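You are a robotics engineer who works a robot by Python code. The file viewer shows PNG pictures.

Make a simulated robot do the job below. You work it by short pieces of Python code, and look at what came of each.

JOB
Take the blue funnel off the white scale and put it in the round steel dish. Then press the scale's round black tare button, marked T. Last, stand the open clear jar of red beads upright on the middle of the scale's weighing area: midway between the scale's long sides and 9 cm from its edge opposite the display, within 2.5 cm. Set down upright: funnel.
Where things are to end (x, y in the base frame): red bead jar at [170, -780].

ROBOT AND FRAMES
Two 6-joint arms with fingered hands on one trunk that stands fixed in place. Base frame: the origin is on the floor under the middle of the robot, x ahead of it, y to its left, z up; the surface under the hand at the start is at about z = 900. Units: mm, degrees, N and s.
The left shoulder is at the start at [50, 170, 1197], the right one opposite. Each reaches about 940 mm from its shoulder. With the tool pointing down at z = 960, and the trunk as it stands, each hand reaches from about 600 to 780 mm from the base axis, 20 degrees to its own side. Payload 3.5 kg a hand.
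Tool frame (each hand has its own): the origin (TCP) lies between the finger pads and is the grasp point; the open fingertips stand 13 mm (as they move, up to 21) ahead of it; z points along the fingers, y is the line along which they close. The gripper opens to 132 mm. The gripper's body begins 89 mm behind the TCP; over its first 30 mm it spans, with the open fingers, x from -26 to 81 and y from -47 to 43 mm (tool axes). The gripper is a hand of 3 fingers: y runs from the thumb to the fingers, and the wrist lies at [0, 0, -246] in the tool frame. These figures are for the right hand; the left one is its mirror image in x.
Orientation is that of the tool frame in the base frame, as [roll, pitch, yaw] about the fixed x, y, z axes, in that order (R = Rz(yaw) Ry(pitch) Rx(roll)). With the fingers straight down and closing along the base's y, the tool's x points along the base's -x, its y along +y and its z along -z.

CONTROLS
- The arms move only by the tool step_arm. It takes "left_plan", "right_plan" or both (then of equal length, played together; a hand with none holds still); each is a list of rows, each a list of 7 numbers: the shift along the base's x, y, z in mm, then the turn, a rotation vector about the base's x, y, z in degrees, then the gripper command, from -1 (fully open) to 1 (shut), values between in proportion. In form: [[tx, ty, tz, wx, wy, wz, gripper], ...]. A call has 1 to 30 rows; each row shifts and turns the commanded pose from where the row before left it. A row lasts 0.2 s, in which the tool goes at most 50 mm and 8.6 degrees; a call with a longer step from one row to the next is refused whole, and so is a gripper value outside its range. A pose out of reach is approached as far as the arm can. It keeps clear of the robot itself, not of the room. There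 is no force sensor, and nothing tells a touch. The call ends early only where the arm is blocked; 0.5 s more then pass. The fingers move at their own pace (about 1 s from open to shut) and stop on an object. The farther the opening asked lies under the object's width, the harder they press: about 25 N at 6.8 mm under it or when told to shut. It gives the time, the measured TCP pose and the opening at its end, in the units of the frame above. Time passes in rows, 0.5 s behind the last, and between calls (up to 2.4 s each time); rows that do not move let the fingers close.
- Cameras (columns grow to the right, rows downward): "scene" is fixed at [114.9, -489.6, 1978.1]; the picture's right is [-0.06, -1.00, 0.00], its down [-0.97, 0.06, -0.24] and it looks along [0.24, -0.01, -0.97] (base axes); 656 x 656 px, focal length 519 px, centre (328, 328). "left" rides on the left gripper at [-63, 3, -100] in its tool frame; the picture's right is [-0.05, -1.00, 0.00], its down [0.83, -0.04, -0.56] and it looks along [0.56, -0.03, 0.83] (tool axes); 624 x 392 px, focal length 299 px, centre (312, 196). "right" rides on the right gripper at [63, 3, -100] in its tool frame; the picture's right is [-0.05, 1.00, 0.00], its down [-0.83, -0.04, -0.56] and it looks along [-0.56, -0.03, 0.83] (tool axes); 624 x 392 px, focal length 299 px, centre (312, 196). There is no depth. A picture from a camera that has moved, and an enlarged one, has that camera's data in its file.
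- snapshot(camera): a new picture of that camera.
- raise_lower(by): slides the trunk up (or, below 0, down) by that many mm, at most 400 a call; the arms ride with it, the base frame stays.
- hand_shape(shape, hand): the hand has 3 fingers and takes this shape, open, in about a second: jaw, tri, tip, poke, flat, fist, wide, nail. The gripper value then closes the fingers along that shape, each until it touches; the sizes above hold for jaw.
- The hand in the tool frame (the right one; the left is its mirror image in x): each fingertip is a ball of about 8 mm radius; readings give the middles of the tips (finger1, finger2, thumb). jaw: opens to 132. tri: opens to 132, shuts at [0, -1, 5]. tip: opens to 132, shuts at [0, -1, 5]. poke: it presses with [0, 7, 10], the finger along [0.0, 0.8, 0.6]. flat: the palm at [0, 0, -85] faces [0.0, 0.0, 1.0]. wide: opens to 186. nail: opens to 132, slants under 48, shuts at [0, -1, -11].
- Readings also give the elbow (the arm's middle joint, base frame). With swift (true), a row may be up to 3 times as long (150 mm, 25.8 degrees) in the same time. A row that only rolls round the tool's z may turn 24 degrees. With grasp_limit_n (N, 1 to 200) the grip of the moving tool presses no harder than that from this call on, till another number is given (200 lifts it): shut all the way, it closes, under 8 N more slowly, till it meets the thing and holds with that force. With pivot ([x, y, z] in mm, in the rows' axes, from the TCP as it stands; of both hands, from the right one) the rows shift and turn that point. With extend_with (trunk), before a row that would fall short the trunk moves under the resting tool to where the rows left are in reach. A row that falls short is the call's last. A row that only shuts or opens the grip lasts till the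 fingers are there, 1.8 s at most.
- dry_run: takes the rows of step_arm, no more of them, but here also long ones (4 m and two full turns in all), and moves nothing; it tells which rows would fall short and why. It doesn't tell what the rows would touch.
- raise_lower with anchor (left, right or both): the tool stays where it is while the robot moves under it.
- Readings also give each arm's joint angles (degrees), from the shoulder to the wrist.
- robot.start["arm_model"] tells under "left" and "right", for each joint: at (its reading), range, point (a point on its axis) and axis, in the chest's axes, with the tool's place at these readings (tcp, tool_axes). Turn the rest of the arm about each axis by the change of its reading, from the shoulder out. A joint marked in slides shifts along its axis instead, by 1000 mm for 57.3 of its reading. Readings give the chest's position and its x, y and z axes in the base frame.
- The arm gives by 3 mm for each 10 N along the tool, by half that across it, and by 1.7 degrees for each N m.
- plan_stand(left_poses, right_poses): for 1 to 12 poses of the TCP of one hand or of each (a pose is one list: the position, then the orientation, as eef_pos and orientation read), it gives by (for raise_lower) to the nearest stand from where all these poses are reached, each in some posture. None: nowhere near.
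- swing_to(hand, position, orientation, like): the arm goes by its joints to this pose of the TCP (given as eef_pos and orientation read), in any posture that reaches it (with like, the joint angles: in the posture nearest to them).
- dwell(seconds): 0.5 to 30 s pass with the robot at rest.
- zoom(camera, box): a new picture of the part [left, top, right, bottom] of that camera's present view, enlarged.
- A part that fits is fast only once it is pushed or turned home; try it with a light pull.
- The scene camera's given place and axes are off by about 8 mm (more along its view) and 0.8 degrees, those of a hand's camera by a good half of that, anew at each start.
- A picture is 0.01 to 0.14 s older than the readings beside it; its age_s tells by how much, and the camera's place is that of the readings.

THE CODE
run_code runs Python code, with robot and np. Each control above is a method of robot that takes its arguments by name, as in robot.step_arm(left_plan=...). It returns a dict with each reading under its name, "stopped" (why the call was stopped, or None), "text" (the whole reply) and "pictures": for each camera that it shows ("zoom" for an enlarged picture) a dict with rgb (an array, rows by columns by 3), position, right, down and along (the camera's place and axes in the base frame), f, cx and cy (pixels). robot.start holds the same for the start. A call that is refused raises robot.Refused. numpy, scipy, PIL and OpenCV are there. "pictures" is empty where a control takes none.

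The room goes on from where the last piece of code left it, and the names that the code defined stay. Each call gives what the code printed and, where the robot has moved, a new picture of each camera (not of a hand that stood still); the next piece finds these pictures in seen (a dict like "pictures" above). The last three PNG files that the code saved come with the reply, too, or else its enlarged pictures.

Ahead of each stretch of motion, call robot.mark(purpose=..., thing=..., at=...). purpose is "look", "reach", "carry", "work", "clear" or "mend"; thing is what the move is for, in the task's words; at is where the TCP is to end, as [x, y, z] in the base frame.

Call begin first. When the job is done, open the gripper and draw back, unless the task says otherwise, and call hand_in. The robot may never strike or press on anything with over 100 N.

Request:
begin()

```text
The code runs in /workdir/runs/start0.
t: 0.0
left_eef_pos: [549.9, -89.6, 1214.7]
left_orientation: [179.8, 0.2, 180.0]
left_gripper_width: 131.7
left_shape: jaw
left_fingertips: [[-11.9, 74.5, 4.9], [12.6, 74.7, 4.8], [-0.6, -74.9, 4.0]]
left_joint angles: [-27.6, 115.3, 0.0, 11.5, -0.2, -115.2, 117.5]
left_elbow: [466.1, -48.7, 1417.9]
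right_eef_pos: [406.6, -558.5, 1168.6]
right_orientation: [-180.0, 0.0, -180.0]
right_gripper_width: 132.1
right_shape: jaw
right_fingertips: [[11.9, 74.1, 4.4], [-12.1, 74.0, 4.6], [0.1, -75.1, 3.3]]
right_joint angles: [47.4, 112.6, 0.0, 8.6, 0.0, -112.6, -137.4]
right_elbow: [345.3, -492.1, 1379.2]
trunk travel left (down, up): [-682.0, 28.0]
chest position: [0.2, -1.1, 1196.1]
chest axes: [[1.0, 0.0, 0.0], [0.0, 1.0, 0.0007], [0.0, -0.0007, 1.0]]
at 0 s; pictures: scene, right, left
```

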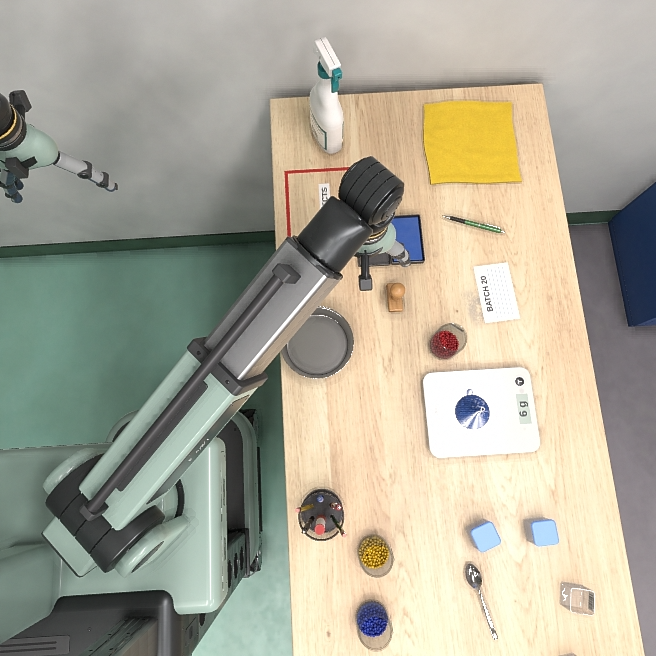

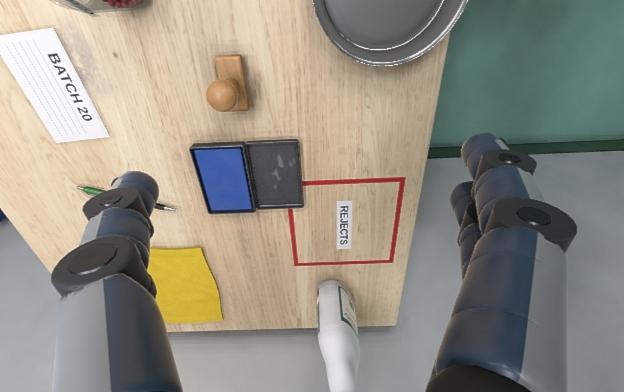

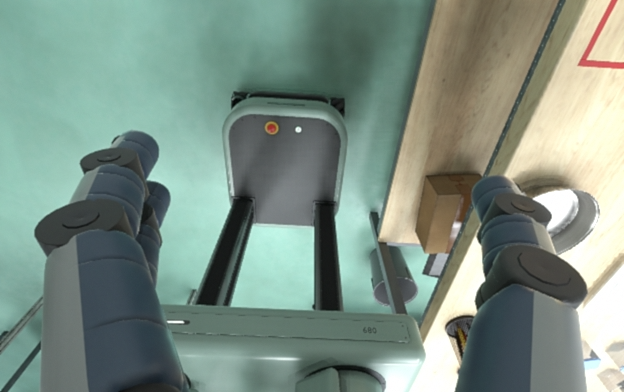

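```python
import numpy as np, json
from PIL import Image
S=robot.start
print(S.keys())
for k,v in S['pictures'].items():
    print(k,{a:b for a,b in v.items() if a!='rgb'})
print(json.dumps(S['arm_model'],default=str))
z1=robot.zoom(camera='scene',box=[410,350,550,470])
z2=robot.zoom(camera='scene',box=[400,300,500,400])
z3=robot.zoom(camera='scene',box=[265,290,375,400])
for i,z in enumerate([z1,z2,z3]):
    p=z['pictures']['zoom']; print(p['rgb'].shape,{a:b for a,b in p.items() if a!='rgb'})
```

```text
dict_keys(['stopped', 'text', 't', 'left_eef_pos', 'left_orientation', 'left_gripper_width', 'left_shape', 'left_fingertips', 'left_joint angles', 'left_elbow', 'right_eef_pos', 'right_orientation', 'right_gripper_width', 'right_shape', 'right_fingertips', 'right_joint angles', 'right_elbow', 'trunk travel left (down, up)', 'chest position', 'chest axes', 'pictures', 'arm_model'])
scene {'position': array([ 114.9, -489.6, 1978.1]), 'right': array([-0.0571, -0.9984,  0.    ]), 'down': array([-0.9691,  0.0555, -0.2403]), 'along': array([ 0.2399, -0.0137, -0.9707]), 'f': 519.2, 'cx': 328.0, 'cy': 328.0, 'age_s': 0.093}
right {'position': array([ 344.3, -555.5, 1268.9]), 'right': array([0.0501, 0.9987, 0.001 ]), 'down': array([ 0.8301, -0.0422,  0.556 ]), 'along': array([ 0.5553, -0.0269, -0.8312]), 'f': 299.2, 'cx': 312.0, 'cy': 196.0, 'age_s': 0.022}
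left {'position': array([ 611.3,  -88.3, 1315.8]), 'right': array([ 0.0529, -0.9986, -0.0021]), 'down': array([-0.8316, -0.0452,  0.5536]), 'along': array([-0.5529, -0.0275, -0.8328]), 'f': 299.2, 'cx': 312.0, 'cy': 196.0, 'age_s': 0.043}
{"left": {"at": [-27.55, 115.26, 0.0, 11.54, -0.19, -115.17, 117.48], "range": [[-107.0, 107.0], [38.0, 138.0], [0.0, 0.0], [0.0, 16.0], [-164.0, 164.0], [-115.0, 115.0], [-172.0, 172.0]], "point": [[50.0, 170.8, -129.4], [50.0, 170.9, 0.6], [290.6, 45.5, 128.7], [468.1, -47.1, 223.2], [468.1, -47.1, 223.2], [548.3, -88.9, 265.9], [548.5, -88.8, 200.9]], "axis": [[0.0, 0.0007, 1.0], [-0.4625, -0.8866, 0.0007], [0.0, 0.0, 0.0], [0.8018, -0.418, 0.427], [-0.8018, 0.418, -0.427], [-0.4613, -0.8872, -0.0023], [-0.0028, -0.0011, 1.0]], "slides": [false, false, false, true, false, false, false], "tcp": [549.0, -88.6, 19.6], "tool_axes": [[-1.0, -0.0002, -0.0028], [-0.0002, 1.0, 0.0011], [0.0028, 0.0011, -1.0]]}, "right": {"at": [47.39, 112.61, 0.0, 8.64, 0.03, -112.57, -137.37], "range": [[-107.0, 107.0], [38.0, 138.0], [0.0, 0.0], [0.0, 16.0], [-164.0, 164.0], [-115.0, 115.0], [-172.0, 172.0]], "point": [[50.0, -169.2, -129.2], [50.0, -169.1, 0.8], [237.5, -372.8, 116.3], [344.3, -488.9, 182.1], [344.3, -488.9, 182.1], [406.8, -556.8, 220.6], [406.9, -556.8, 155.6]], "axis": [[0.0, -0.0007, -1.0], [-0.7359, -0.677, 0.0005], [0.0, 0.0, 0.0], [0.625, -0.6791, 0.3849], [0.625, -0.6791, 0.3849], [-0.7358, -0.6772, 0.0001], [0.0007, -0.0009, -1.0]], "slides": [false, false, false, true, false, false, false], "tcp": [407.0, -557.0, -25.8], "tool_axes": [[-1.0, 0.0001, -0.0007], [0.0001, 1.0, -0.0009], [0.0007, -0.0009, -1.0]]}}
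(656, 656, 3) {'position': array([ 114.9, -489.6, 1978.1]), 'right': array([-0.0571, -0.9984,  0.    ]), 'down': array([-0.9691,  0.0555, -0.2403]), 'along': array([ 0.2399, -0.0137, -0.9707]), 'f': 2432.9, 'cx': -384.2, 'cy': -56.2, 'age_s': 0.093}
(656, 656, 3) {'position': array([ 114.9, -489.6, 1978.1]), 'right': array([-0.0571, -0.9984,  0.    ]), 'down': array([-0.9691,  0.0555, -0.2403]), 'along': array([ 0.2399, -0.0137, -0.9707]), 'f': 3406.1, 'cx': -472.3, 'cy': 183.7, 'age_s': 0.093}
(656, 656, 3) {'position': array([ 114.9, -489.6, 1978.1]), 'right': array([-0.0571, -0.9984,  0.    ]), 'down': array([-0.9691,  0.0555, -0.2403]), 'along': array([ 0.2399, -0.0137, -0.9707]), 'f': 3096.4, 'cx': 375.7, 'cy': 226.6, 'age_s': 0.093}
at 0 s; pictures: 002_zoom.png, 003_zoom.png, 004_zoom.png
```

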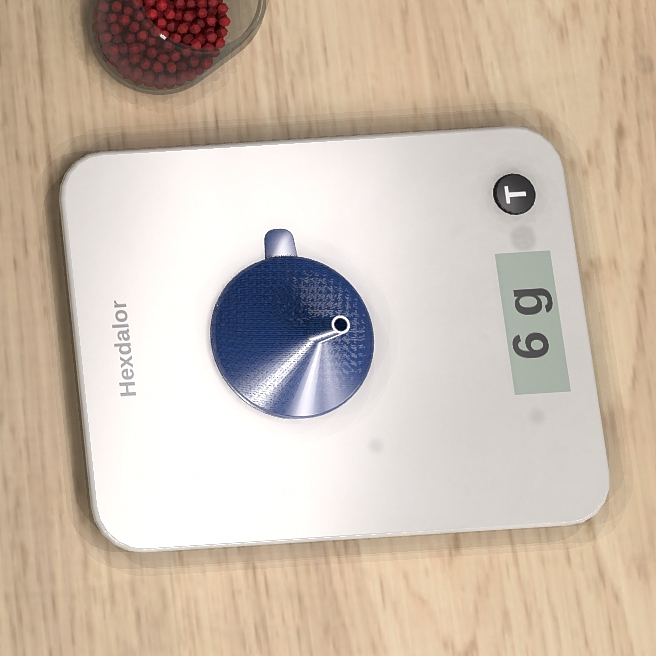

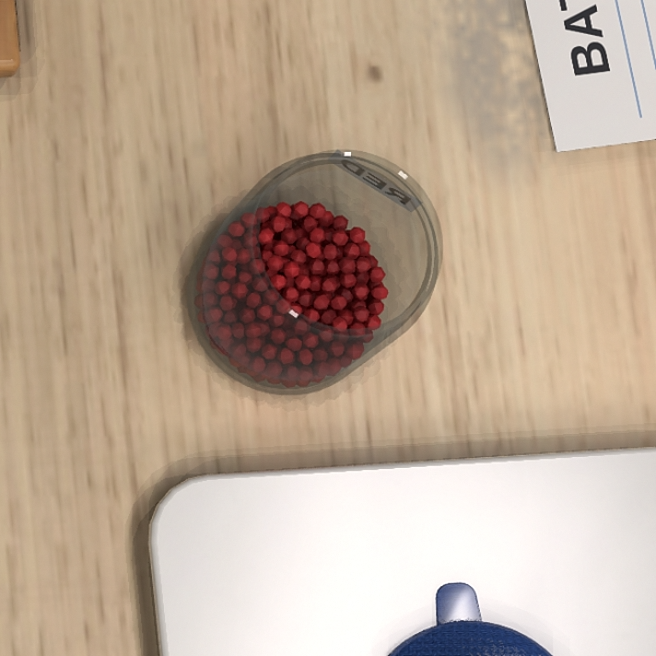

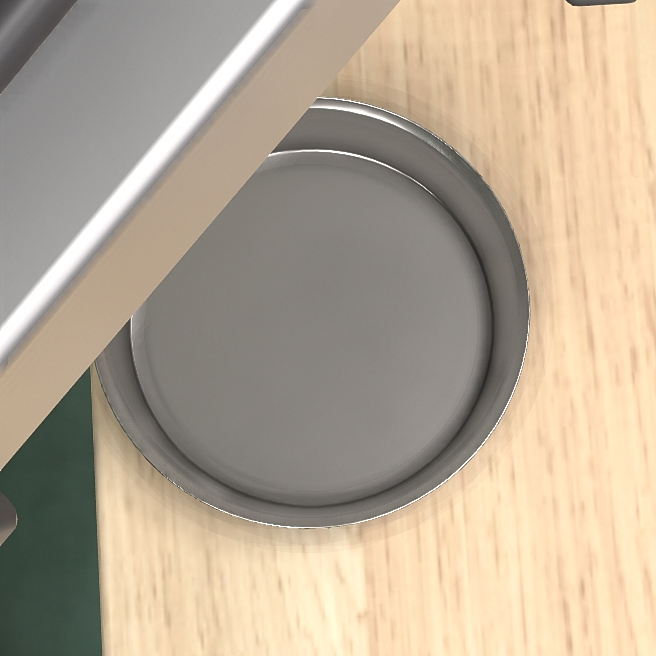

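```python
def ray(c,u,v):
    d=np.array(c['along'])+np.array(c['right'])*(u-c['cx'])/c['f']+np.array(c['down'])*(v-c['cy'])/c['f']
    return np.array(c['position'],float), d/np.linalg.norm(d)
def onz(c,u,v,z):
    o,d=ray(c,u,v); return o+d*(z-o[2])/d[2]
def proj(c,P):
    q=np.array(P,float)-c['position']; w=q@c['along']
    return np.array([c['cx']+c['f']*(q@c['right'])/w, c['cy']+c['f']*(q@c['down'])/w])
def tri(*obs):
    A=np.zeros((3,3));b=np.zeros(3)
    for c,u,v in obs:
        o,d=ray(c,u,v);M=np.eye(3)-np.outer(d,d);A+=M;b+=M@o
    P=np.linalg.solve(A,b)
    return P.round(1),[round(float(np.linalg.norm(np.cross(P-ray(*o)[0],ray(*o)[1]))),1) for o in obs]
np.set_printoptions(suppress=True,precision=1)
sc=S['pictures']['scene'];rc=S['pictures']['right'];lc=S['pictures']['left']
Z1,Z2,Z3=[z['pictures']['zoom'] for z in (z1,z2,z3)]
print('red corner',tri((sc,286,171),(rc,393,261)))
print('table corner',tri((sc,271,98),(rc,396,326)))
print('cloth',tri((sc,431,183),(rc,203,247)),tri((sc,423,103),(rc,222,321)))
print('paper',tri((sc,473,266),(rc,108,137)),tri((sc,483,323),(rc,54,28)),tri((sc,509,262),(rc,57,143)))
print('knob',tri((sc,397,291),(rc,222,95)))
for z in (900,925):
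    print(z,'funnel',onz(Z1,292,337,z),onz(Z1,210,337,z),onz(Z1,375,337,z),'spout',onz(Z1,341,324,z),'T',onz(Z1,514,193,z))
    print('scale',[onz(Z1,*p,z) for p in [(58,155),(556,124),(614,522),(97,553)]])
print('jar',onz(Z2,290,300,900),'dish',onz(Z3,312,328,903))
a=robot.zoom(camera='right',box=[290,0,490,100])
b=robot.zoom(camera='left',box=[470,140,624,290])
c=robot.zoom(camera='scene',box=[445,380,505,440])
```

```text
red corner (array([ 783.4, -422.9,  856.1]), [4.8, 4.8])
table corner (array([ 984.3, -395.8,  864.2]), [2.1, 2.1])
cloth (array([ 734. , -777.5,  850.3]), [5.7, 5.7]) (array([ 944.2, -779.8,  866.5]), [8.4, 8.4])
paper (array([ 494.1, -831.4,  899.9]), [9.1, 9.1]) (array([ 364.5, -830.5,  910.7]), [6.7, 6.7]) (array([ 505.1, -918.3,  883.5]), [8.8, 8.8])
knob (array([ 419.6, -642.1,  995.9]), [5.9, 5.9])
900 funnel [ 186.9 -791.   900. ] [ 188.9 -755.1  900. ] [ 184.8 -827.4  900. ] spout [ 191.3 -813.2  900. ] T [ 244.4 -897.5  900. ]
scale [array([ 273. , -696.6,  900. ]), array([ 274.2, -920.9,  900. ]), array([ 100.4, -919.8,  900. ]), array([ 100.2, -695.9,  900. ])]
925 funnel [ 185.2 -784.   925. ] [ 187.2 -748.9  925. ] [ 183.2 -819.5  925. ] spout [ 189.5 -805.7  925. ] T [ 241.4 -888.1  925. ]
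scale [array([ 269.3, -691.8,  925. ]), array([ 270.5, -910.9,  925. ]), array([ 100.7, -909.8,  925. ]), array([ 100.5, -691.1,  925. ])]
jar [ 328.6 -748.7  900. ] dish [ 344.9 -480.1  903. ]
at 0 s; pictures: 005_zoom.png, 006_zoom.png, 007_zoom.png
```

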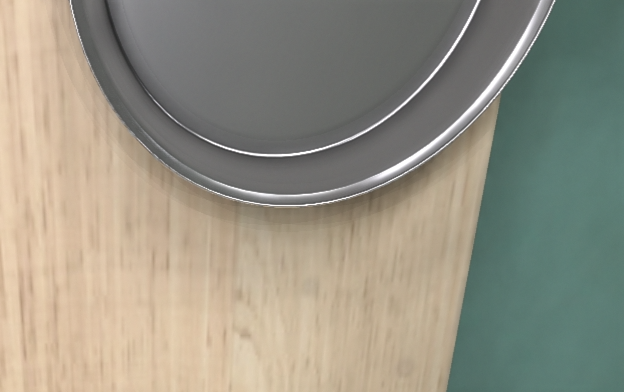

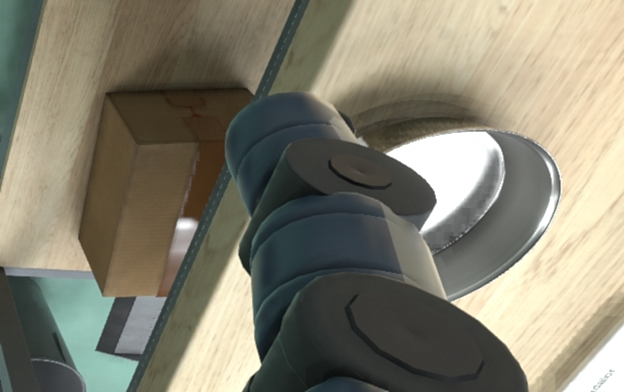

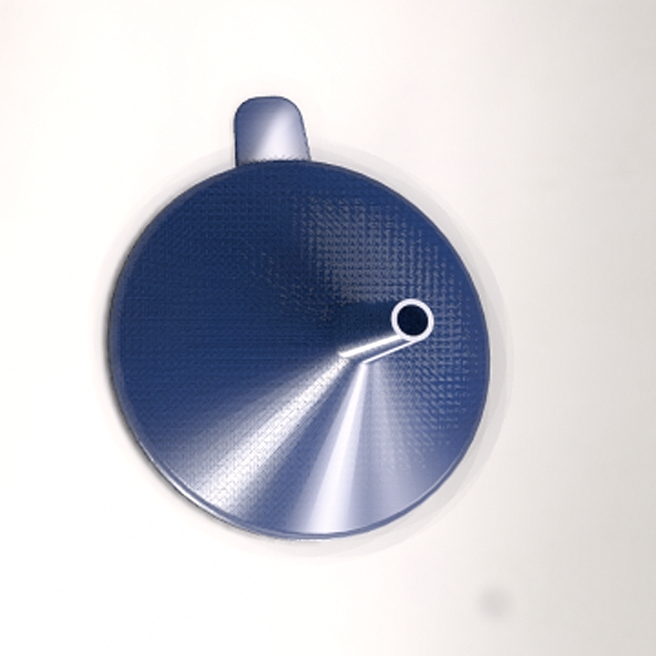

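```python
from scipy.spatial.transform import Rotation as Rot
import cv2
def Rm(o): return Rot.from_euler('xyz',o,degrees=True).as_matrix()
def tips(r,h):
    return [np.array(r[h+'_eef_pos'])+Rm(r[h+'_orientation'])@np.array(t) for t in r[h+'_fingertips']]
def save(p,name,pts=(),col=(255,0,0),scale=1):
    im=np.ascontiguousarray(p['rgb']).copy()
    if scale!=1: im=cv2.resize(im,None,fx=scale,fy=scale,interpolation=cv2.INTER_CUBIC)
    for P in pts:
        u,v=proj(p,P)*scale; cv2.drawMarker(im,(int(round(u)),int(round(v))),col,cv2.MARKER_CROSS,12,1)
    Image.fromarray(im).save(name)
T0=tips(S,'left')+tips(S,'right')
print(T0,[proj(sc,t) for t in T0])
a=robot.zoom(camera='scene',box=[60,130,150,220])['pictures']['zoom']; save(a,'a.png',T0)
b=robot.zoom(camera='scene',box=[345,205,455,315])['pictures']['zoom']; save(b,'b.png',T0)
save(rc,'c.png',T0,scale=2)
Za,Zb=a,b
```

```text
[array([ 561.8,  -15.1, 1210.1]), array([ 537.3,  -14.9, 1210.1]), array([ 550.5, -164.5, 1210.4]), array([ 394.7, -484.4, 1164.2]), array([ 418.7, -484.5, 1164. ]), array([ 406.5, -633.6, 1165.3])] [array([ 21.7, 191.7]), array([ 20.3, 205.4]), array([113.3, 193.1]), array([315.2, 282.4]), array([314.5, 268.7]), array([404.7, 270.5])]
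at 0 s; pictures: a.png, b.png, c.png
```

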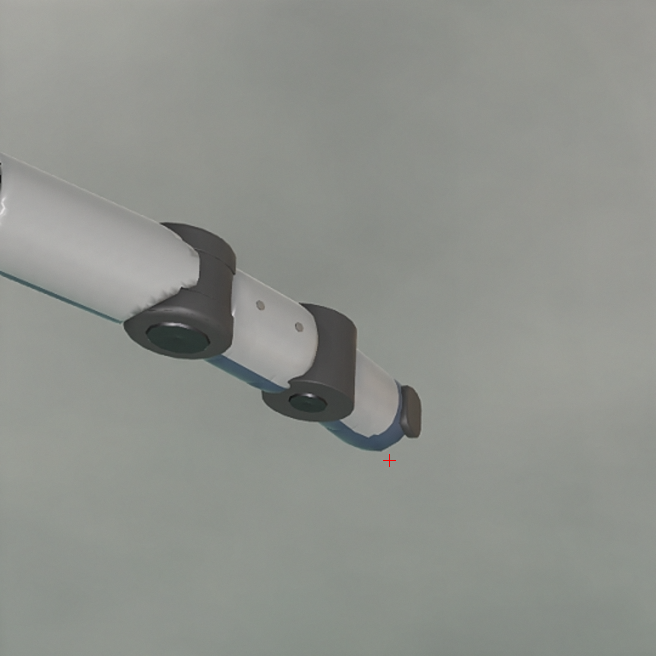

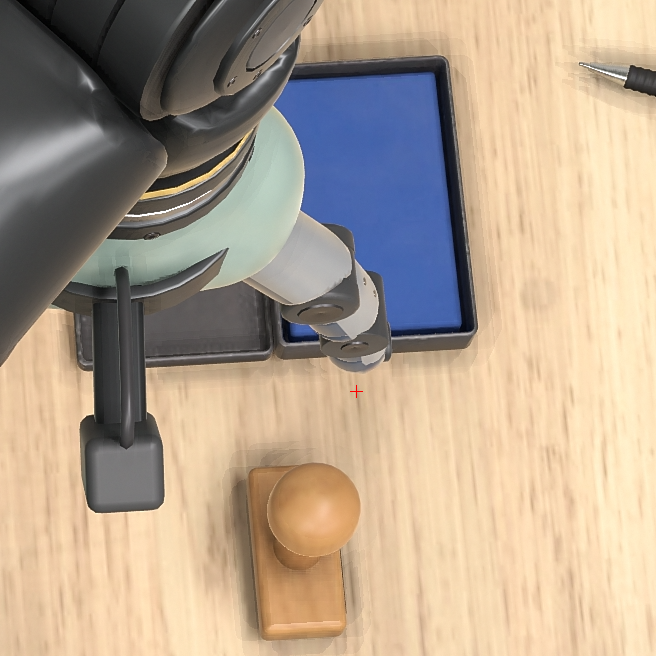

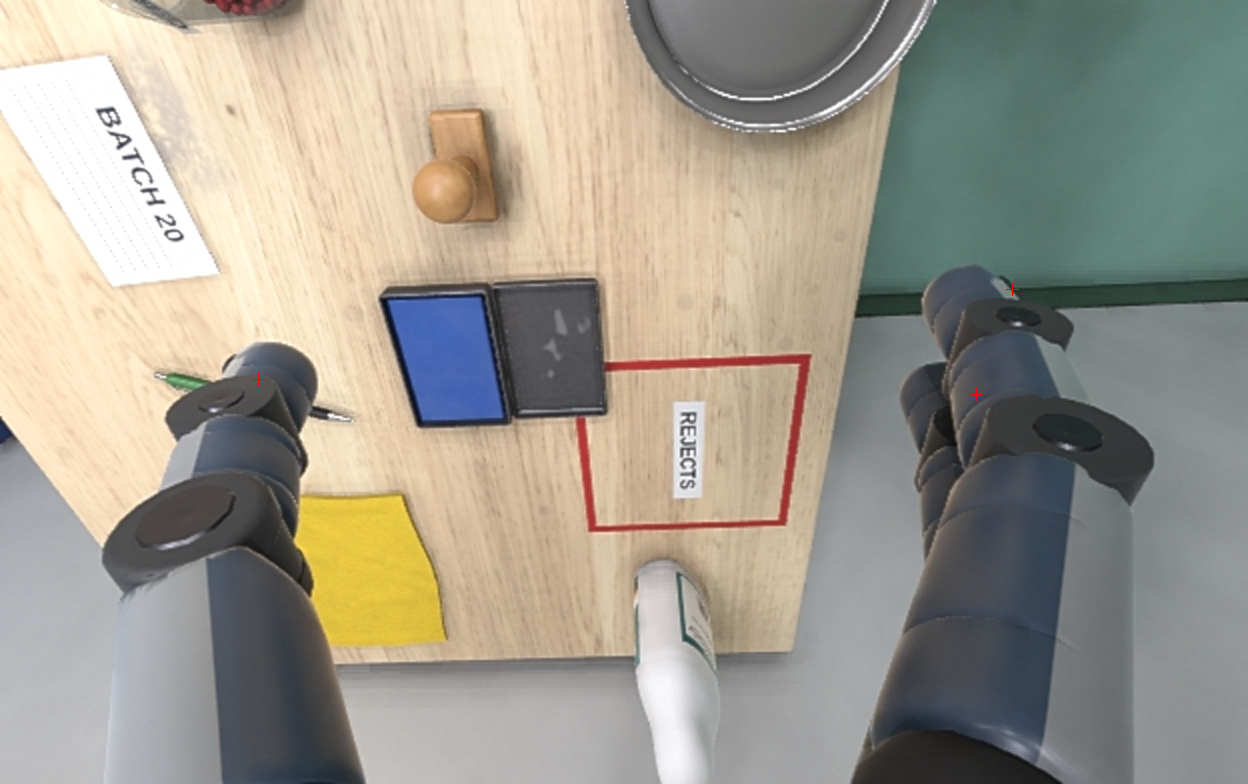

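```python
def mosaic(cam,base,box,k=3,tile=None):
    # high-resolution picture of a part of a camera's view, from enlarged tiles
    H,W=base['rgb'].shape[:2]
    l,t,r,b=box
    out=np.zeros(((b-t)*k,(r-l)*k,3),np.uint8)
    tw,th=W//k,H//k
    meta=None
    for y in range(t,b,th-6):
        for x in range(l,r,tw-6):
            x0=min(x,W-tw);y0=min(y,H-th)
            p=robot.zoom(camera=cam,box=[x0,y0,x0+tw,y0+th])['pictures']['zoom']
            s=base['f']*k/p['f']
            cx=(base['cx']-l)*k; cy=(base['cy']-t)*k
            # pixel-centre convention: coordinate = index+0.5
            M=np.array([[s,0,cx-s*p['cx']+0.5*s-0.5],[0,s,cy-s*p['cy']+0.5*s-0.5]])
            w=cv2.warpAffine(np.ascontiguousarray(p['rgb']),M,(out.shape[1],out.shape[0]),flags=cv2.INTER_CUBIC)
            m=cv2.warpAffine(np.ones(p['rgb'].shape[:2],np.uint8)*255,M,(out.shape[1],out.shape[0]))
            m=cv2.erode(m,np.ones((5,5),np.uint8))==255
            out[m]=w[m]; meta=p
    d={kk:meta[kk] for kk in ('position','right','down','along')}
    d.update(rgb=out,f=base['f']*k,cx=cx,cy=cy)
    return d
M_sc0=mosaic('scene',sc,[260,70,656,656])
M_r0=mosaic('right',rc,[0,0,624,392])
M_l0=mosaic('left',lc,[424,0,624,392])
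def rect(c,x0,x1,y0,y1,z,res=0.5):
    # picture like the scene: columns toward -y, rows toward -x
    ys=np.arange(y1,y0,-res);xs=np.arange(x1,x0,-res)
    Y,X=np.meshgrid(ys,xs)
    q=np.stack([X,Y,np.full_like(X,z)],-1)-c['position']
    w=q@c['along']
    u=c['cx']+c['f']*(q@c['right'])/w-0.5; v=c['cy']+c['f']*(q@c['down'])/w-0.5
    u[w<=0]=-10
    return cv2.remap(np.ascontiguousarray(c['rgb']),u.astype(np.float32),v.astype(np.float32),cv2.INTER_CUBIC)
ims=[rect(c,200,1000,-1000,-380,900,1.0) for c in (M_sc0,M_r0,M_l0)]
Image.fromarray(np.hstack(ims)).save('a.png')
Image.fromarray(M_sc0['rgb']).save('b.png')
Image.fromarray(M_l0['rgb']).save('c.png')
```

```text
at 0 s; pictures: a.png, b.png, c.png
```

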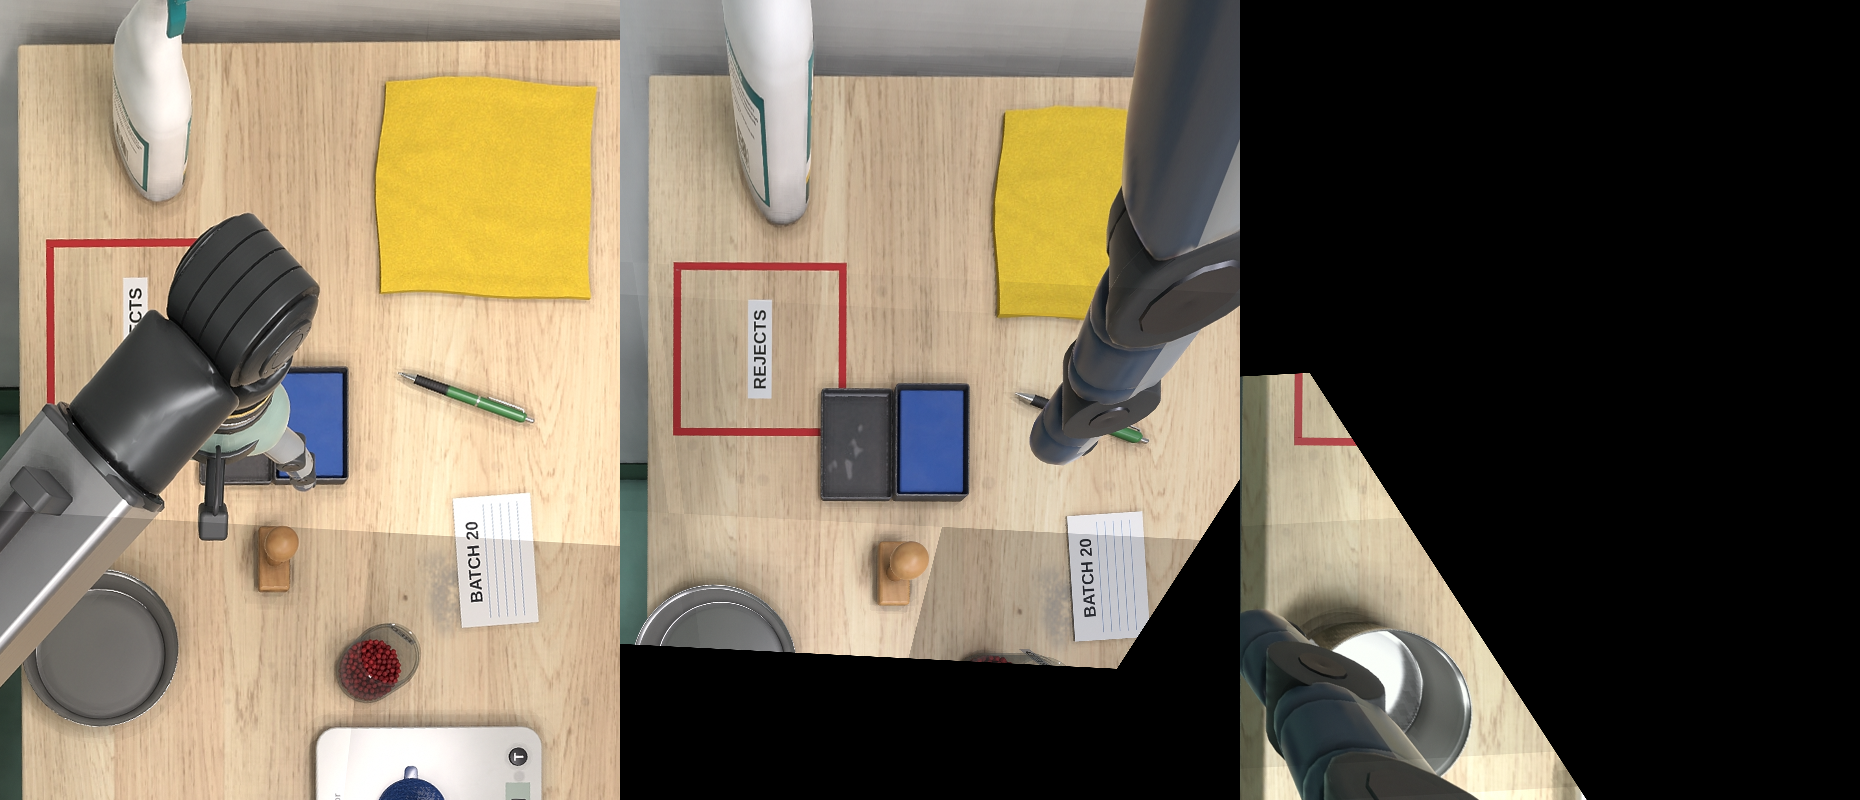

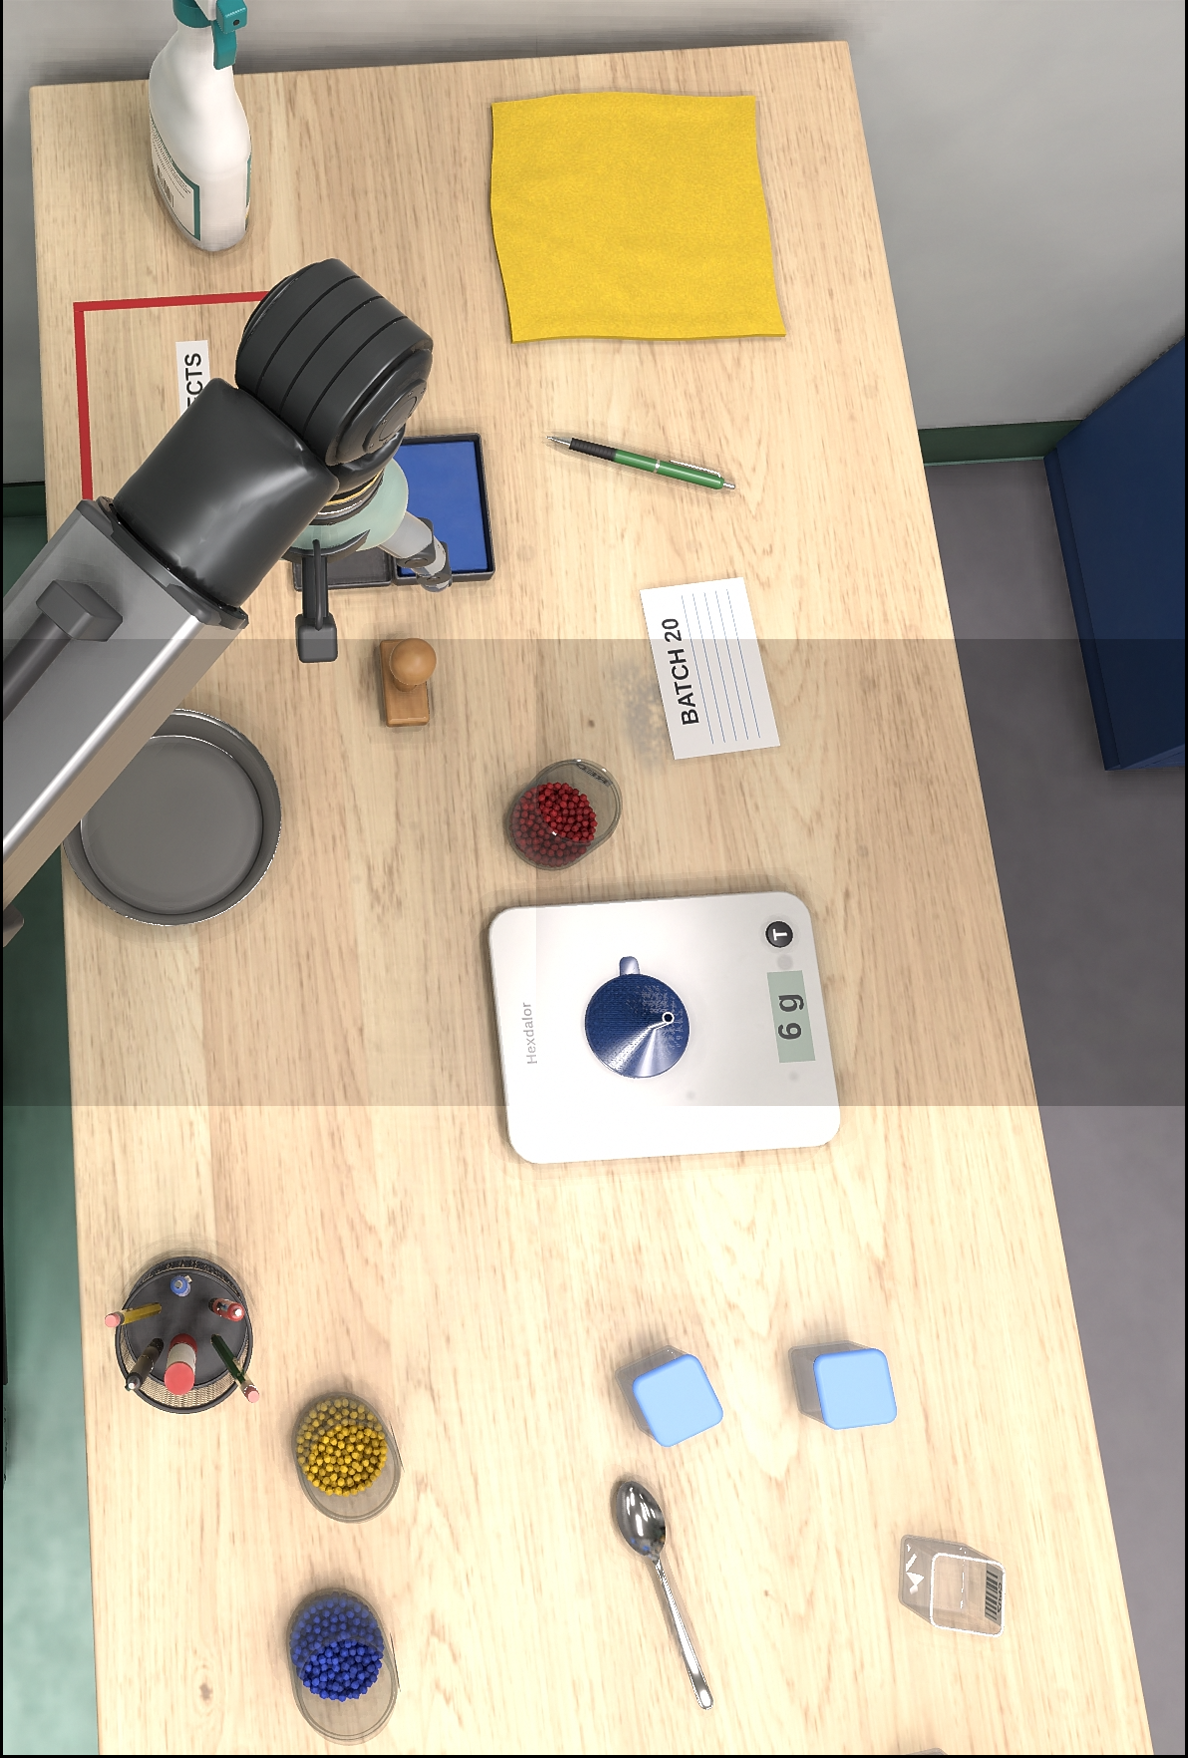

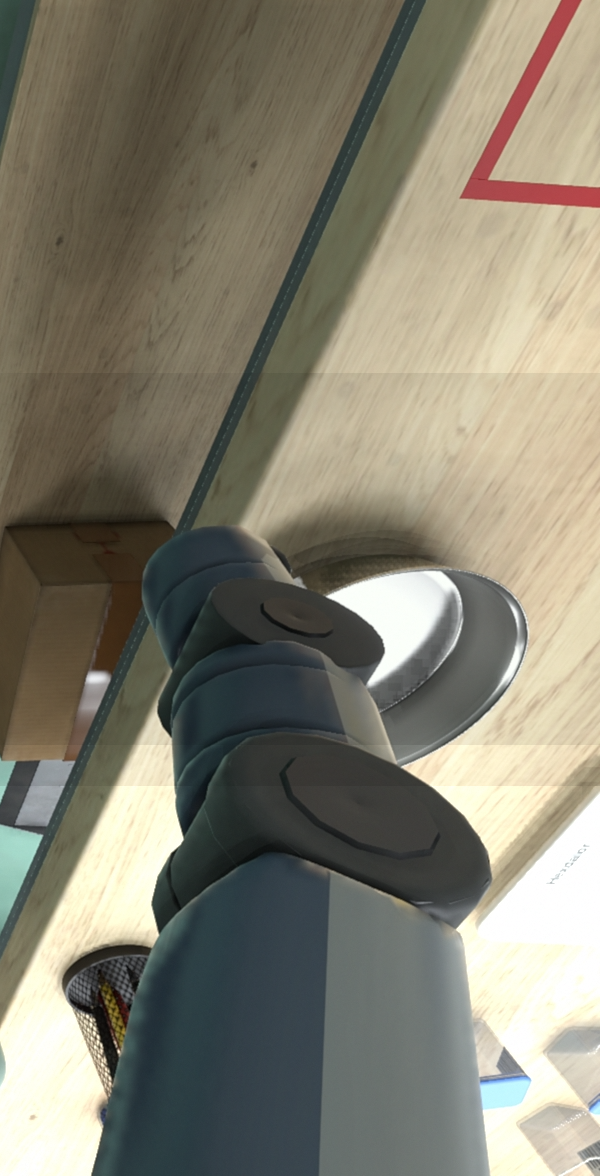

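```python
from scipy.optimize import least_squares
def hp(im,s1=1.0,s2=8):
    g=cv2.cvtColor(im,cv2.COLOR_RGB2GRAY).astype(np.float32)
    g=np.log(g+20)
    return cv2.GaussianBlur(g,(0,0),s1)-cv2.GaussianBlur(g,(0,0),s2)
def match(A,B,box,z,res=0.5,P=40,Sr=70,step=40,thr=0.6,Araw=None,Braw=None):
    x0,x1,y0,y1=box
    ia,ib=rect(A,*box,z,res),rect(B,*box,z,res)
    va,vb=ia.sum(2)>0,ib.sum(2)>0
    a,b=hp(ia),hp(ib); out=[]
    for r in range(P,a.shape[0]-P,step):
        for c in range(P,a.shape[1]-P,step):
            if not va[r-P:r+P,c-P:c+P].all(): continue
            t=a[r-P:r+P,c-P:c+P]
            r0,c0=max(r-P-Sr,0),max(c-P-Sr,0)
            w=b[r0:r+P+Sr,c0:c+P+Sr]
            m=cv2.matchTemplate(w,t,cv2.TM_CCOEFF_NORMED)
            i,j=np.unravel_index(m.argmax(),m.shape)
            if m[i,j]<thr or i in(0,m.shape[0]-1) or j in (0,m.shape[1]-1): continue
            m2=m.copy();m2[max(i-7,0):i+8,max(j-7,0):j+8]=-1
            if m2.max()>m[i,j]-0.12: continue
            if not vb[r0+i:r0+i+2*P,c0+j:c0+j+2*P].all(): continue
            di=0.5*(m[i-1,j]-m[i+1,j])/(m[i-1,j]-2*m[i,j]+m[i+1,j]);dj=0.5*(m[i,j-1]-m[i,j+1])/(m[i,j-1]-2*m[i,j]+m[i,j+1])
            rb,cb=r0+i+di+P,c0+j+dj+P
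            PA=np.array([x1-r*res,y1-c*res,z]);PB=np.array([x1-rb*res,y1-cb*res,z])
            out.append((proj(A,PA),proj(B,PB),PA,PB,m[i,j]))
    return out
m1=match(M_sc0,M_r0,(330,960,-950,-390),900)
print(len(m1))
for m in m1[::4]: print(m[2],m[3]-m[2],round(float(m[4]),2))
```

```text
204
[ 940. -410.  900.] [-30.6 -10.5   0. ] 0.92
[ 920. -450.  900.] [-29.   -8.1   0. ] 0.9
[ 920. -690.  900.] [-31.9  -0.6   0. ] 0.9
[ 900. -630.  900.] [-30.7  -2.4   0. ] 0.93
[ 900. -790.  900.] [-29.    1.5   0. ] 0.75
[ 880. -430.  900.] [-27.3  -8.5   0. ] 0.85
[ 880. -670.  900.] [-30.   -0.7   0. ] 0.91
[ 880. -810.  900.] [-29.1   2.4   0. ] 0.83
[ 860. -450.  900.] [-26.7  -7.7   0. ] 0.9
[ 860. -670.  900.] [-29.2  -0.6   0. ] 0.9
[ 860. -790.  900.] [-27.8   1.9   0. ] 0.72
[ 840. -430.  900.] [-25.7  -8.1   0. ] 0.9
[ 840. -610.  900.] [-28.1  -2.4   0. ] 0.95
[ 840. -790.  900.] [-27.1   1.9   0. ] 0.83
[ 820. -430.  900.] [-25.  -8.   0.] 0.89
[ 820. -630.  900.] [-27.5  -1.5   0. ] 0.91
[ 820. -810.  900.] [-27.    2.6   0. ] 0.78
[ 800. -470.  900.] [-24.6  -6.7   0. ] 0.91
[ 800. -670.  900.] [-27.   -0.3   0. ] 0.89
[ 800. -830.  900.] [-26.6   3.4   0. ] 0.78
[ 780. -730.  900.] [-26.8   1.7   0. ] 0.85
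[ 760. -410.  900.] [-22.8  -7.8   0. ] 0.83
[ 760. -790.  900.] [-24.7   2.4   0. ] 0.61
[ 740. -450.  900.] [-22.7  -7.1   0. ] 0.98
[ 720. -490.  900.] [-21.5  -4.8   0. ] 0.93
[ 700. -470.  900.] [-21.  -6.   0.] 0.92
[ 700. -750.  900.] [-23.    2.1   0. ] 0.79
[ 680. -490.  900.] [-21.1  -4.6   0. ] 0.82
[ 680. -770.  900.] [-23.3   3.6   0. ] 0.88
[ 660. -770.  900.] [-22.5   3.7   0. ] 0.87
[ 640. -770.  900.] [-19.6   3.9   0. ] 0.65
[ 620. -770.  900.] [-19.7   4.    0. ] 0.63
[ 560. -770.  900.] [-19.1   4.2   0. ] 0.77
[ 540. -770.  900.] [-18.4   4.3   0. ] 0.9
[ 520. -650.  900.] [-15.8  -0.8   0. ] 0.73
[ 520. -790.  900.] [-17.9   5.1   0. ] 0.88
[ 520. -870.  900.] [-18.3   7.9   0. ] 0.93
[ 500. -730.  900.] [-17.2   2.8   0. ] 0.8
[ 500. -910.  900.] [-18.5   8.1   0. ] 0.71
[ 480. -850.  900.] [-16.9   6.2   0. ] 0.91
[ 460. -830.  900.] [-16.5   6.1   0. ] 0.87
[ 440. -550.  900.] [-13.   -1.4   0. ] 0.91
[ 440. -790.  900.] [-15.2   5.5   0. ] 0.9
[ 440. -870.  900.] [-15.9   6.5   0. ] 0.94
[ 420. -630.  900.] [-13.9   0.6   0. ] 0.87
[ 420. -770.  900.] [-14.2   4.9   0. ] 0.91
[ 420. -870.  900.] [-15.4   6.6   0. ] 0.94
[ 400. -590.  900.] [-12.2  -0.1   0. ] 0.92
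[ 400. -730.  900.] [-13.1   3.9   0. ] 0.84
[ 400. -810.  900.] [-14.4   6.3   0. ] 0.91
[ 380. -710.  900.] [-11.8   3.5   0. ] 0.88
at 0 s; pictures: none, as the robot has not moved
```

```python
def corr(c,p,kind):
    # p: shift (mm) and turn (deg) in the camera's own axes
    B=np.stack([c['right'],c['down'],c['along']],1)
    U,_,Vt=np.linalg.svd(B);B=U@Vt
    B2=B@Rot.from_rotvec(np.radians(p[3:6])).as_matrix()
    d=dict(c); d.update(position=np.array(c['position'])+B@p[:3],right=B2[:,0],down=B2[:,1],along=B2[:,2])
    return d
def onzv(c,uv,z):
    uv=np.atleast_2d(uv)
    d=c['along']+np.outer((uv[:,0]-c['cx'])/c['f'],c['right'])+np.outer((uv[:,1]-c['cy'])/c['f'],c['down'])
    return c['position']+d*((z-c['position'][2])/d[:,2])[:,None]
IDX={'s':slice(0,6),'r':slice(6,12),'l':slice(12,18)}
pairs=[(M_sc0,'s',M_r0,'r',np.array([m[0] for m in m1]),np.array([m[1] for m in m1]))]
m2=match(M_r0,M_l0,(400,640,-560,-420),900,thr=0.4,P=30,step=20)
print(len(m2),[(m[2],m[3]-m[2]) for m in m2[::3]])
if m2: pairs.append((M_r0,'r',M_l0,'l',np.array([m[0] for m in m2]),np.array([m[1] for m in m2])))
known=[(Za,'s',(378,420),T0[2],3.0),(Zb,'s',(356,347),T0[5],3.0)]
def resid(x):
    r=[]
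    for A,ka,B,kb,ua,ub in pairs:
        d=(onzv(corr(A,x[IDX[ka]],ka),ua,x[18])-onzv(corr(B,x[IDX[kb]],kb),ub,x[18]))[:,:2]
        d=d/1.0/max(1,np.sqrt(len(ua)/25))
        r.append((np.sign(d)*np.sqrt(2*0.04*(np.sqrt(1+d*d/0.04)-1))).ravel()*2)
    for c,k,uv,P,s in known:
        r.append((onzv(corr(c,x[IDX[k]],k),np.array(uv,float),P[2])[0]-P)[:2]/s)
    r.append(x[:6]/np.array([5,5,9,.5,.5,.5])); r.append(x[6:12]/np.array([3,3,4,.3,.3,.3])); r.append(x[12:18]/np.array([3,3,4,.3,.3,.3]))
    r.append([(x[18]-900)/15])
    return np.concatenate(r)
x0=np.zeros(19);x0[18]=900
sol=least_squares(resid,x0);X=sol.x
np.set_printoptions(precision=2)
print(X,'\n',np.sqrt(np.diag(np.linalg.inv(sol.jac.T@sol.jac))))
for A,ka,B,kb,ua,ub in pairs:
    d=(onzv(corr(A,X[IDX[ka]],ka),ua,X[18])-onzv(corr(B,X[IDX[kb]],kb),ub,X[18]))[:,:2];print(np.median(abs(d),0))
CS=lambda c:corr(c,X[:6],'s'); CR=lambda c:corr(c,X[6:12],'r'); CL=lambda c:corr(c,X[12:18],'l')
print('text',tri((CS(M_sc0),529,1033),(CL(M_l0),568,864)))
for z in (915,):
    c=CS(Z1)
    print(z,'funnel',onz(c,292,337,z),'spout',onz(c,341,324,z+72),'T',onz(c,514,193,z))
    print('scale',[onz(c,*p,z) for p in [(58,155),(556,124),(614,522),(97,553)]])
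print('jar',onz(CS(Z2),290,300,X[18]),'dish',onz(CS(Z3),312,328,X[18]+2))
```

```text
101 [(array([ 585., -445.,  900.]), array([-9.7, -1.3,  0. ])), (array([ 585., -485.,  900.]), array([-9.7, 28.5,  0. ])), (array([ 565., -435.,  900.]), array([-9.8, -1.1,  0. ])), (array([ 545., -435.,  900.]), array([-9.7, -1. ,  0. ])), (array([ 545., -465.,  900.]), array([-10. ,  -1.6,   0. ])), (array([ 535., -455.,  900.]), array([-10.3,  -1.4,   0. ])), (array([ 535., -485.,  900.]), array([-12.9,  -2.1,   0. ])), (array([ 525., -455.,  900.]), array([-10.5,  -1.3,   0. ])), (array([ 525., -485.,  900.]), array([-10.8,  -2.1,   0. ])), (array([ 515., -475.,  900.]), array([-10.4,  -1.6,   0. ])), (array([ 505., -435.,  900.]), array([-10.4,  -0.8,   0. ])), (array([ 505., -485.,  900.]), array([-10.6,  -1.8,   0. ])), (array([ 495., -445.,  900.]), array([-10.7,  -0.9,   0. ])), (array([ 495., -495.,  900.]), array([-10.7,  -2. ,   0. ])), (array([ 485., -445.,  900.]), array([-10.9,  -0.9,   0. ])), (array([ 485., -475.,  900.]), array([-10.9,  -1.5,   0. ])), (array([ 485., -505.,  900.]), array([-10.6,  -2.2,   0. ])), (array([ 475., -455.,  900.]), array([-11.9,  -1.1,   0. ])), (array([ 475., -485.,  900.]), array([-11.7,  -1.8,   0. ])), (array([ 475., -515.,  900.]), array([-11.5,  -2.4,   0. ])), (array([ 465., -455.,  900.]), array([-11.6,  -1. ,   0. ])), (array([ 465., -485.,  900.]), array([-11.5,  -1.7,   0. ])), (array([ 465., -515.,  900.]), array([-11.8,  -2.4,   0. ])), (array([ 455., -445.,  900.]), array([-11.6,  -0.6,   0. ])), (array([ 455., -475.,  900.]), array([-11.7,  -1.4,   0. ])), (array([ 455., -505.,  900.]), array([-11.8,  -2.1,   0. ])), (array([ 455., -535.,  900.]), array([-12.4,  -2.7,   0. ])), (array([ 445., -455.,  900.]), array([-11.7,  -0.8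,   0. ])), (array([ 445., -485.,  900.]), array([-11.8,  -1.7,   0. ])), (array([ 445., -515.,  900.]), array([-12. ,  -2.4,   0. ])), (array([ 435., -435.,  900.]), array([-11.5,  -0.5,   0. ])), (array([ 435., -465.,  900.]), array([-11.7,  -0.9,   0. ])), (array([ 435., -495.,  900.]), array([-12.4,  -1.8,   0. ])), (array([ 435., -525.,  900.]), array([-12.3,  -2.4,   0. ]))]
[ -1.04  -1.02  10.14  -0.77   0.05   0.44   0.87   1.17  -8.12   0.09
   0.19   0.03  -1.97  -3.41  -4.94   0.09   0.01  -0.34 902.99] 
 [3.54 3.36 4.57 0.21 0.21 0.19 1.87 1.75 2.52 0.11 0.14 0.17 2.37 2.53
 2.44 0.18 0.18 0.2  3.69]
[0.58 0.4 ]
[0.16 0.07]
text (array([ 172.1, -707.9,  921.2]), [0.4, 0.4])
915 funnel [ 172.26 -781.5   915.  ] spout [ 172.42 -781.68  987.  ] T [ 227.48 -885.55  915.  ]
scale [array([ 256.87, -689.81,  915.  ]), array([ 256.3 , -908.35,  915.  ]), array([  86.84, -906.92,  915.  ]), array([  88.36, -688.31,  915.  ])]
jar [ 312.73 -743.73  902.99] dish [ 331.13 -479.19  904.99]
at 0 s; pictures: none, as the robot has not moved
```

```python
a=robot.zoom(camera='scene',box=[0,125,90,215])['pictures']['zoom']; save(a,'a.png')
b=robot.zoom(camera='right',box=[400,120,600,290])['pictures']['zoom']; save(b,'b.png',scale=1.5)
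c=robot.zoom(camera='scene',box=[462,395,494,427])['pictures']['zoom']; save(c,'c.png'); Zf=c
print(c['f'])
```

```text
8307.5
at 0 s; pictures: a.png, b.png, c.png
```

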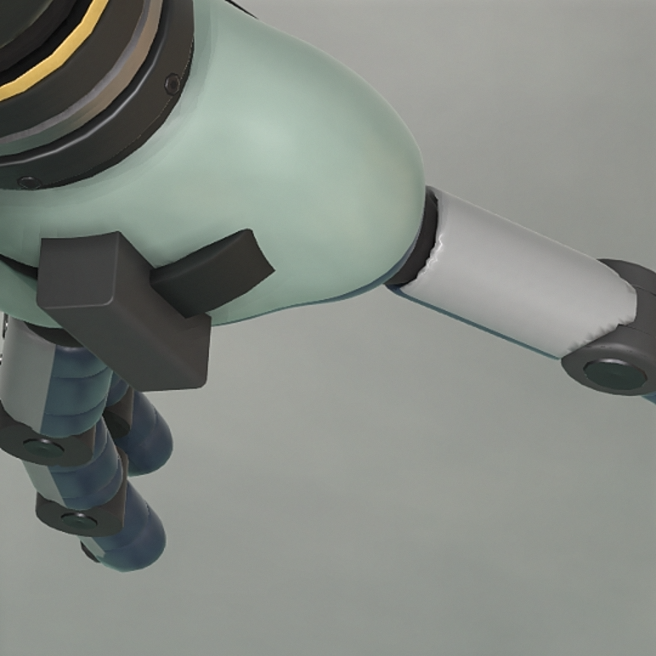

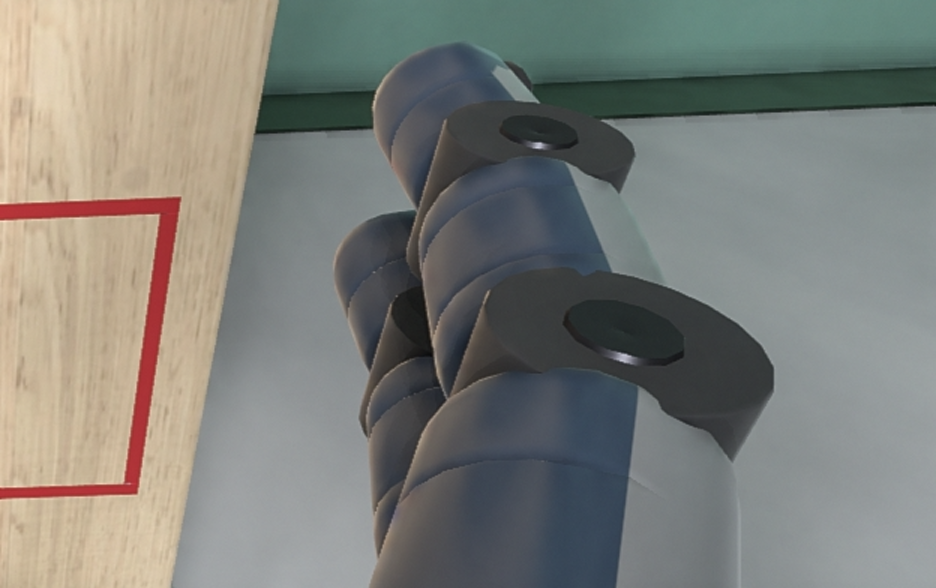

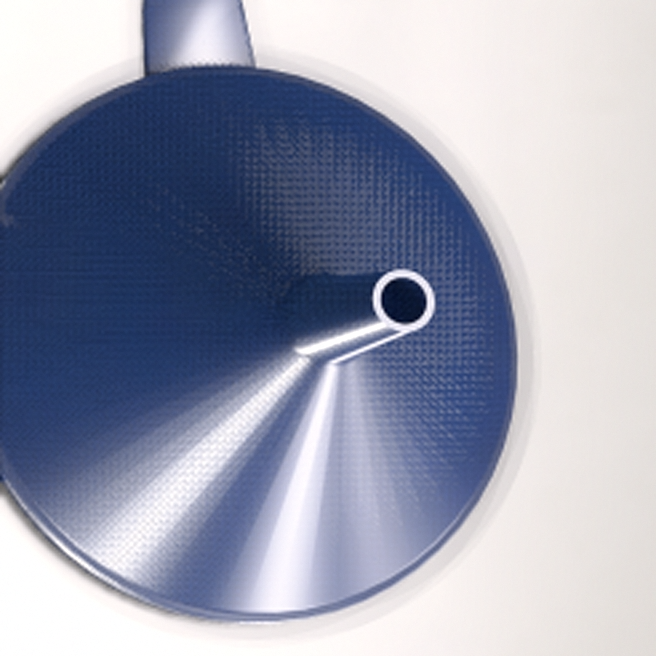

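```python
from scipy.spatial.transform import Slerp
R0=Rm([180,0,180])
def Rz(a): return Rot.from_euler('z',a,degrees=True).as_matrix()
def G(w): return float(np.clip(1-2*w/132,-1,1))
cur={'p':np.array(S['right_eef_pos']),'R':Rm(S['right_orientation']),'g':-1.0}
def bez(pts,t):
    pts=[np.array(p,float) for p in pts]
    while len(pts)>1: pts=[a*(1-t)+b*t for a,b in zip(pts[:-1],pts[1:])]
    return pts[0]
def plan(ctrl,R=None,g=None,n=10,start=None,rspan=(0,1),gspan=(0,1),ease=True):
    st=start or cur
    R=st['R'] if R is None else R; g=st['g'] if g is None else g
    pts=[st['p']]+[np.array(c,float) for c in ctrl]
    tt=np.linspace(0,1,400);C=np.array([bez(pts,t) for t in tt]);L=np.r_[0,np.cumsum(np.linalg.norm(np.diff(C,axis=0),axis=1))]
    rv=Rot.from_matrix(R@st['R'].T).as_rotvec(degrees=True)
    sm=lambda u:(0.25*u+0.75*(3*u*u-2*u**3)) if ease else u
    sp=lambda u,s:np.clip((u-s[0])/(s[1]-s[0]),0,1)
    rows=[];pp=st['p'];fr=0
    for i in range(1,n+1):
        u=i/n;s=sm(u)*L[-1]
        p=np.array([np.interp(s,L,C[:,k]) for k in range(3)]) if L[-1]>1e-6 else pp
        f=sm(sp(u,rspan))
        rows.append([*map(float,p-pp),*map(float,rv*(f-fr)),float(st['g']+(g-st['g'])*sp(u,gspan))]);pp=p;fr=f
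    return rows,{'p':pp,'R':R,'g':g}
def show(r):
    print({k:r[k] for k in r if k.startswith('right') or k in('t','stopped','chest position')})
def go(rows,end,**kw):
    global cur,last
    last=robot.step_arm(right_plan=rows,**kw); cur=end; show(last)
    print('off the aim',np.array(last['right_eef_pos'])-end['p'],Rot.from_matrix(Rm(last['right_orientation'])@end['R'].T).as_rotvec(degrees=True))
    return last
Rf=Rz(-15)@R0
r1,e1=plan([[200,-760,1130],[174,-781,1055]],Rf,G(44),n=11)
r2,e2=plan([[174,-781,972]],n=3,start=e1)
r3,e3=plan([[174,-781,1040]],n=2,start=e2)
r4,e4=plan([[338,-486,1040]],n=10,start=e3)
r5,e5=plan([[338,-486,957]],n=3,start=e4)
print(np.abs(np.array(r1)[:,:3]).max(0),max(np.linalg.norm(r[:3]) for r in r1))
print(robot.dry_run(right_plan=r1+r2+r3+r4+r5)['text'])
```

```text
[30.44 29.35 17.57] 43.69601512074898
every row is in reach
right fingertips at the last pose, as now bent (base frame): [[346.0, -411.0, 953.0], [369.0, -417.0, 953.0], [319.0, -558.0, 954.0]]
at 0 s; pictures: scene
```

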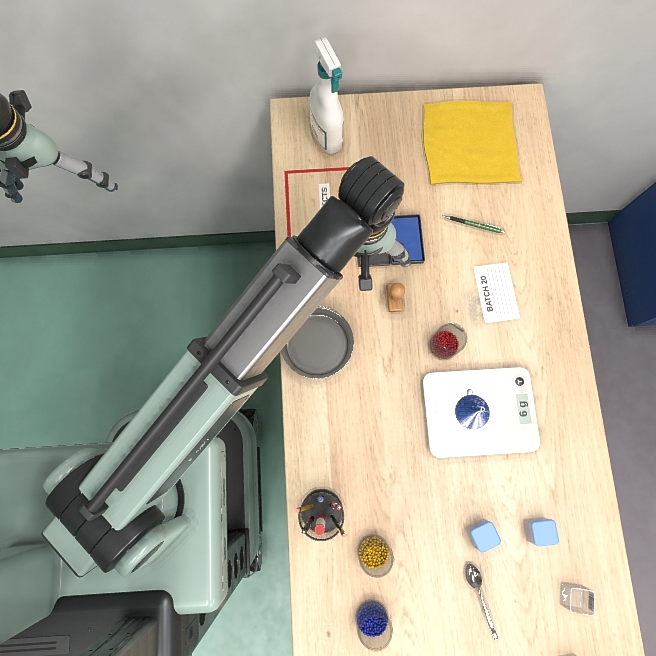

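```python
robot.mark(purpose='reach',thing='blue funnel',at=[177,-782,975])
r=robot.hand_shape(shape='tip',hand='right'); show(r)
r1,e1=plan([[205,-755,1130],[177,-782,1050]],Rf,G(44),n=11,gspan=(0.1,0.9))
go(r1,e1)
```

```text
{'stopped': None, 't': 0.9, 'right_eef_pos': [406.7, -558.4, 1168.4], 'right_orientation': [179.9, 0.0, -180.0], 'right_gripper_width': 132.1, 'right_shape': 'tip', 'right_fingertips': [[11.9, 74.1, 4.4], [-12.1, 74.0, 4.6], [0.1, -75.1, 3.3]], 'right_joint angles': [47.4, 112.6, 0.0, 8.6, 0.1, -112.6, -137.4], 'right_elbow': [345.3, -492.1, 1379.2], 'chest position': [0.2, -1.1, 1196.1]}
{'stopped': None, 't': 4.4, 'right_eef_pos': [177.3, -781.3, 1054.4], 'right_orientation': [179.8, -0.2, 165.1], 'right_gripper_width': 45.0, 'right_shape': 'tip', 'right_fingertips': [[11.7, 30.3, 5.3], [-12.6, 29.9, 5.1], [0.0, -30.9, 4.1]], 'right_joint angles': [78.2, 99.5, 0.0, 12.3, -0.1, -99.7, -153.3], 'right_elbow': [158.5, -684.7, 1282.4], "right joints allow a turn about the tool's z of": [320.0, -20.0], 'chest position': [-0.1, -1.4, 1196.1]}
off the aim [0.3 0.7 4.4] [0.24 0.14 0.1 ]
at 4 s; pictures: scene, right
```

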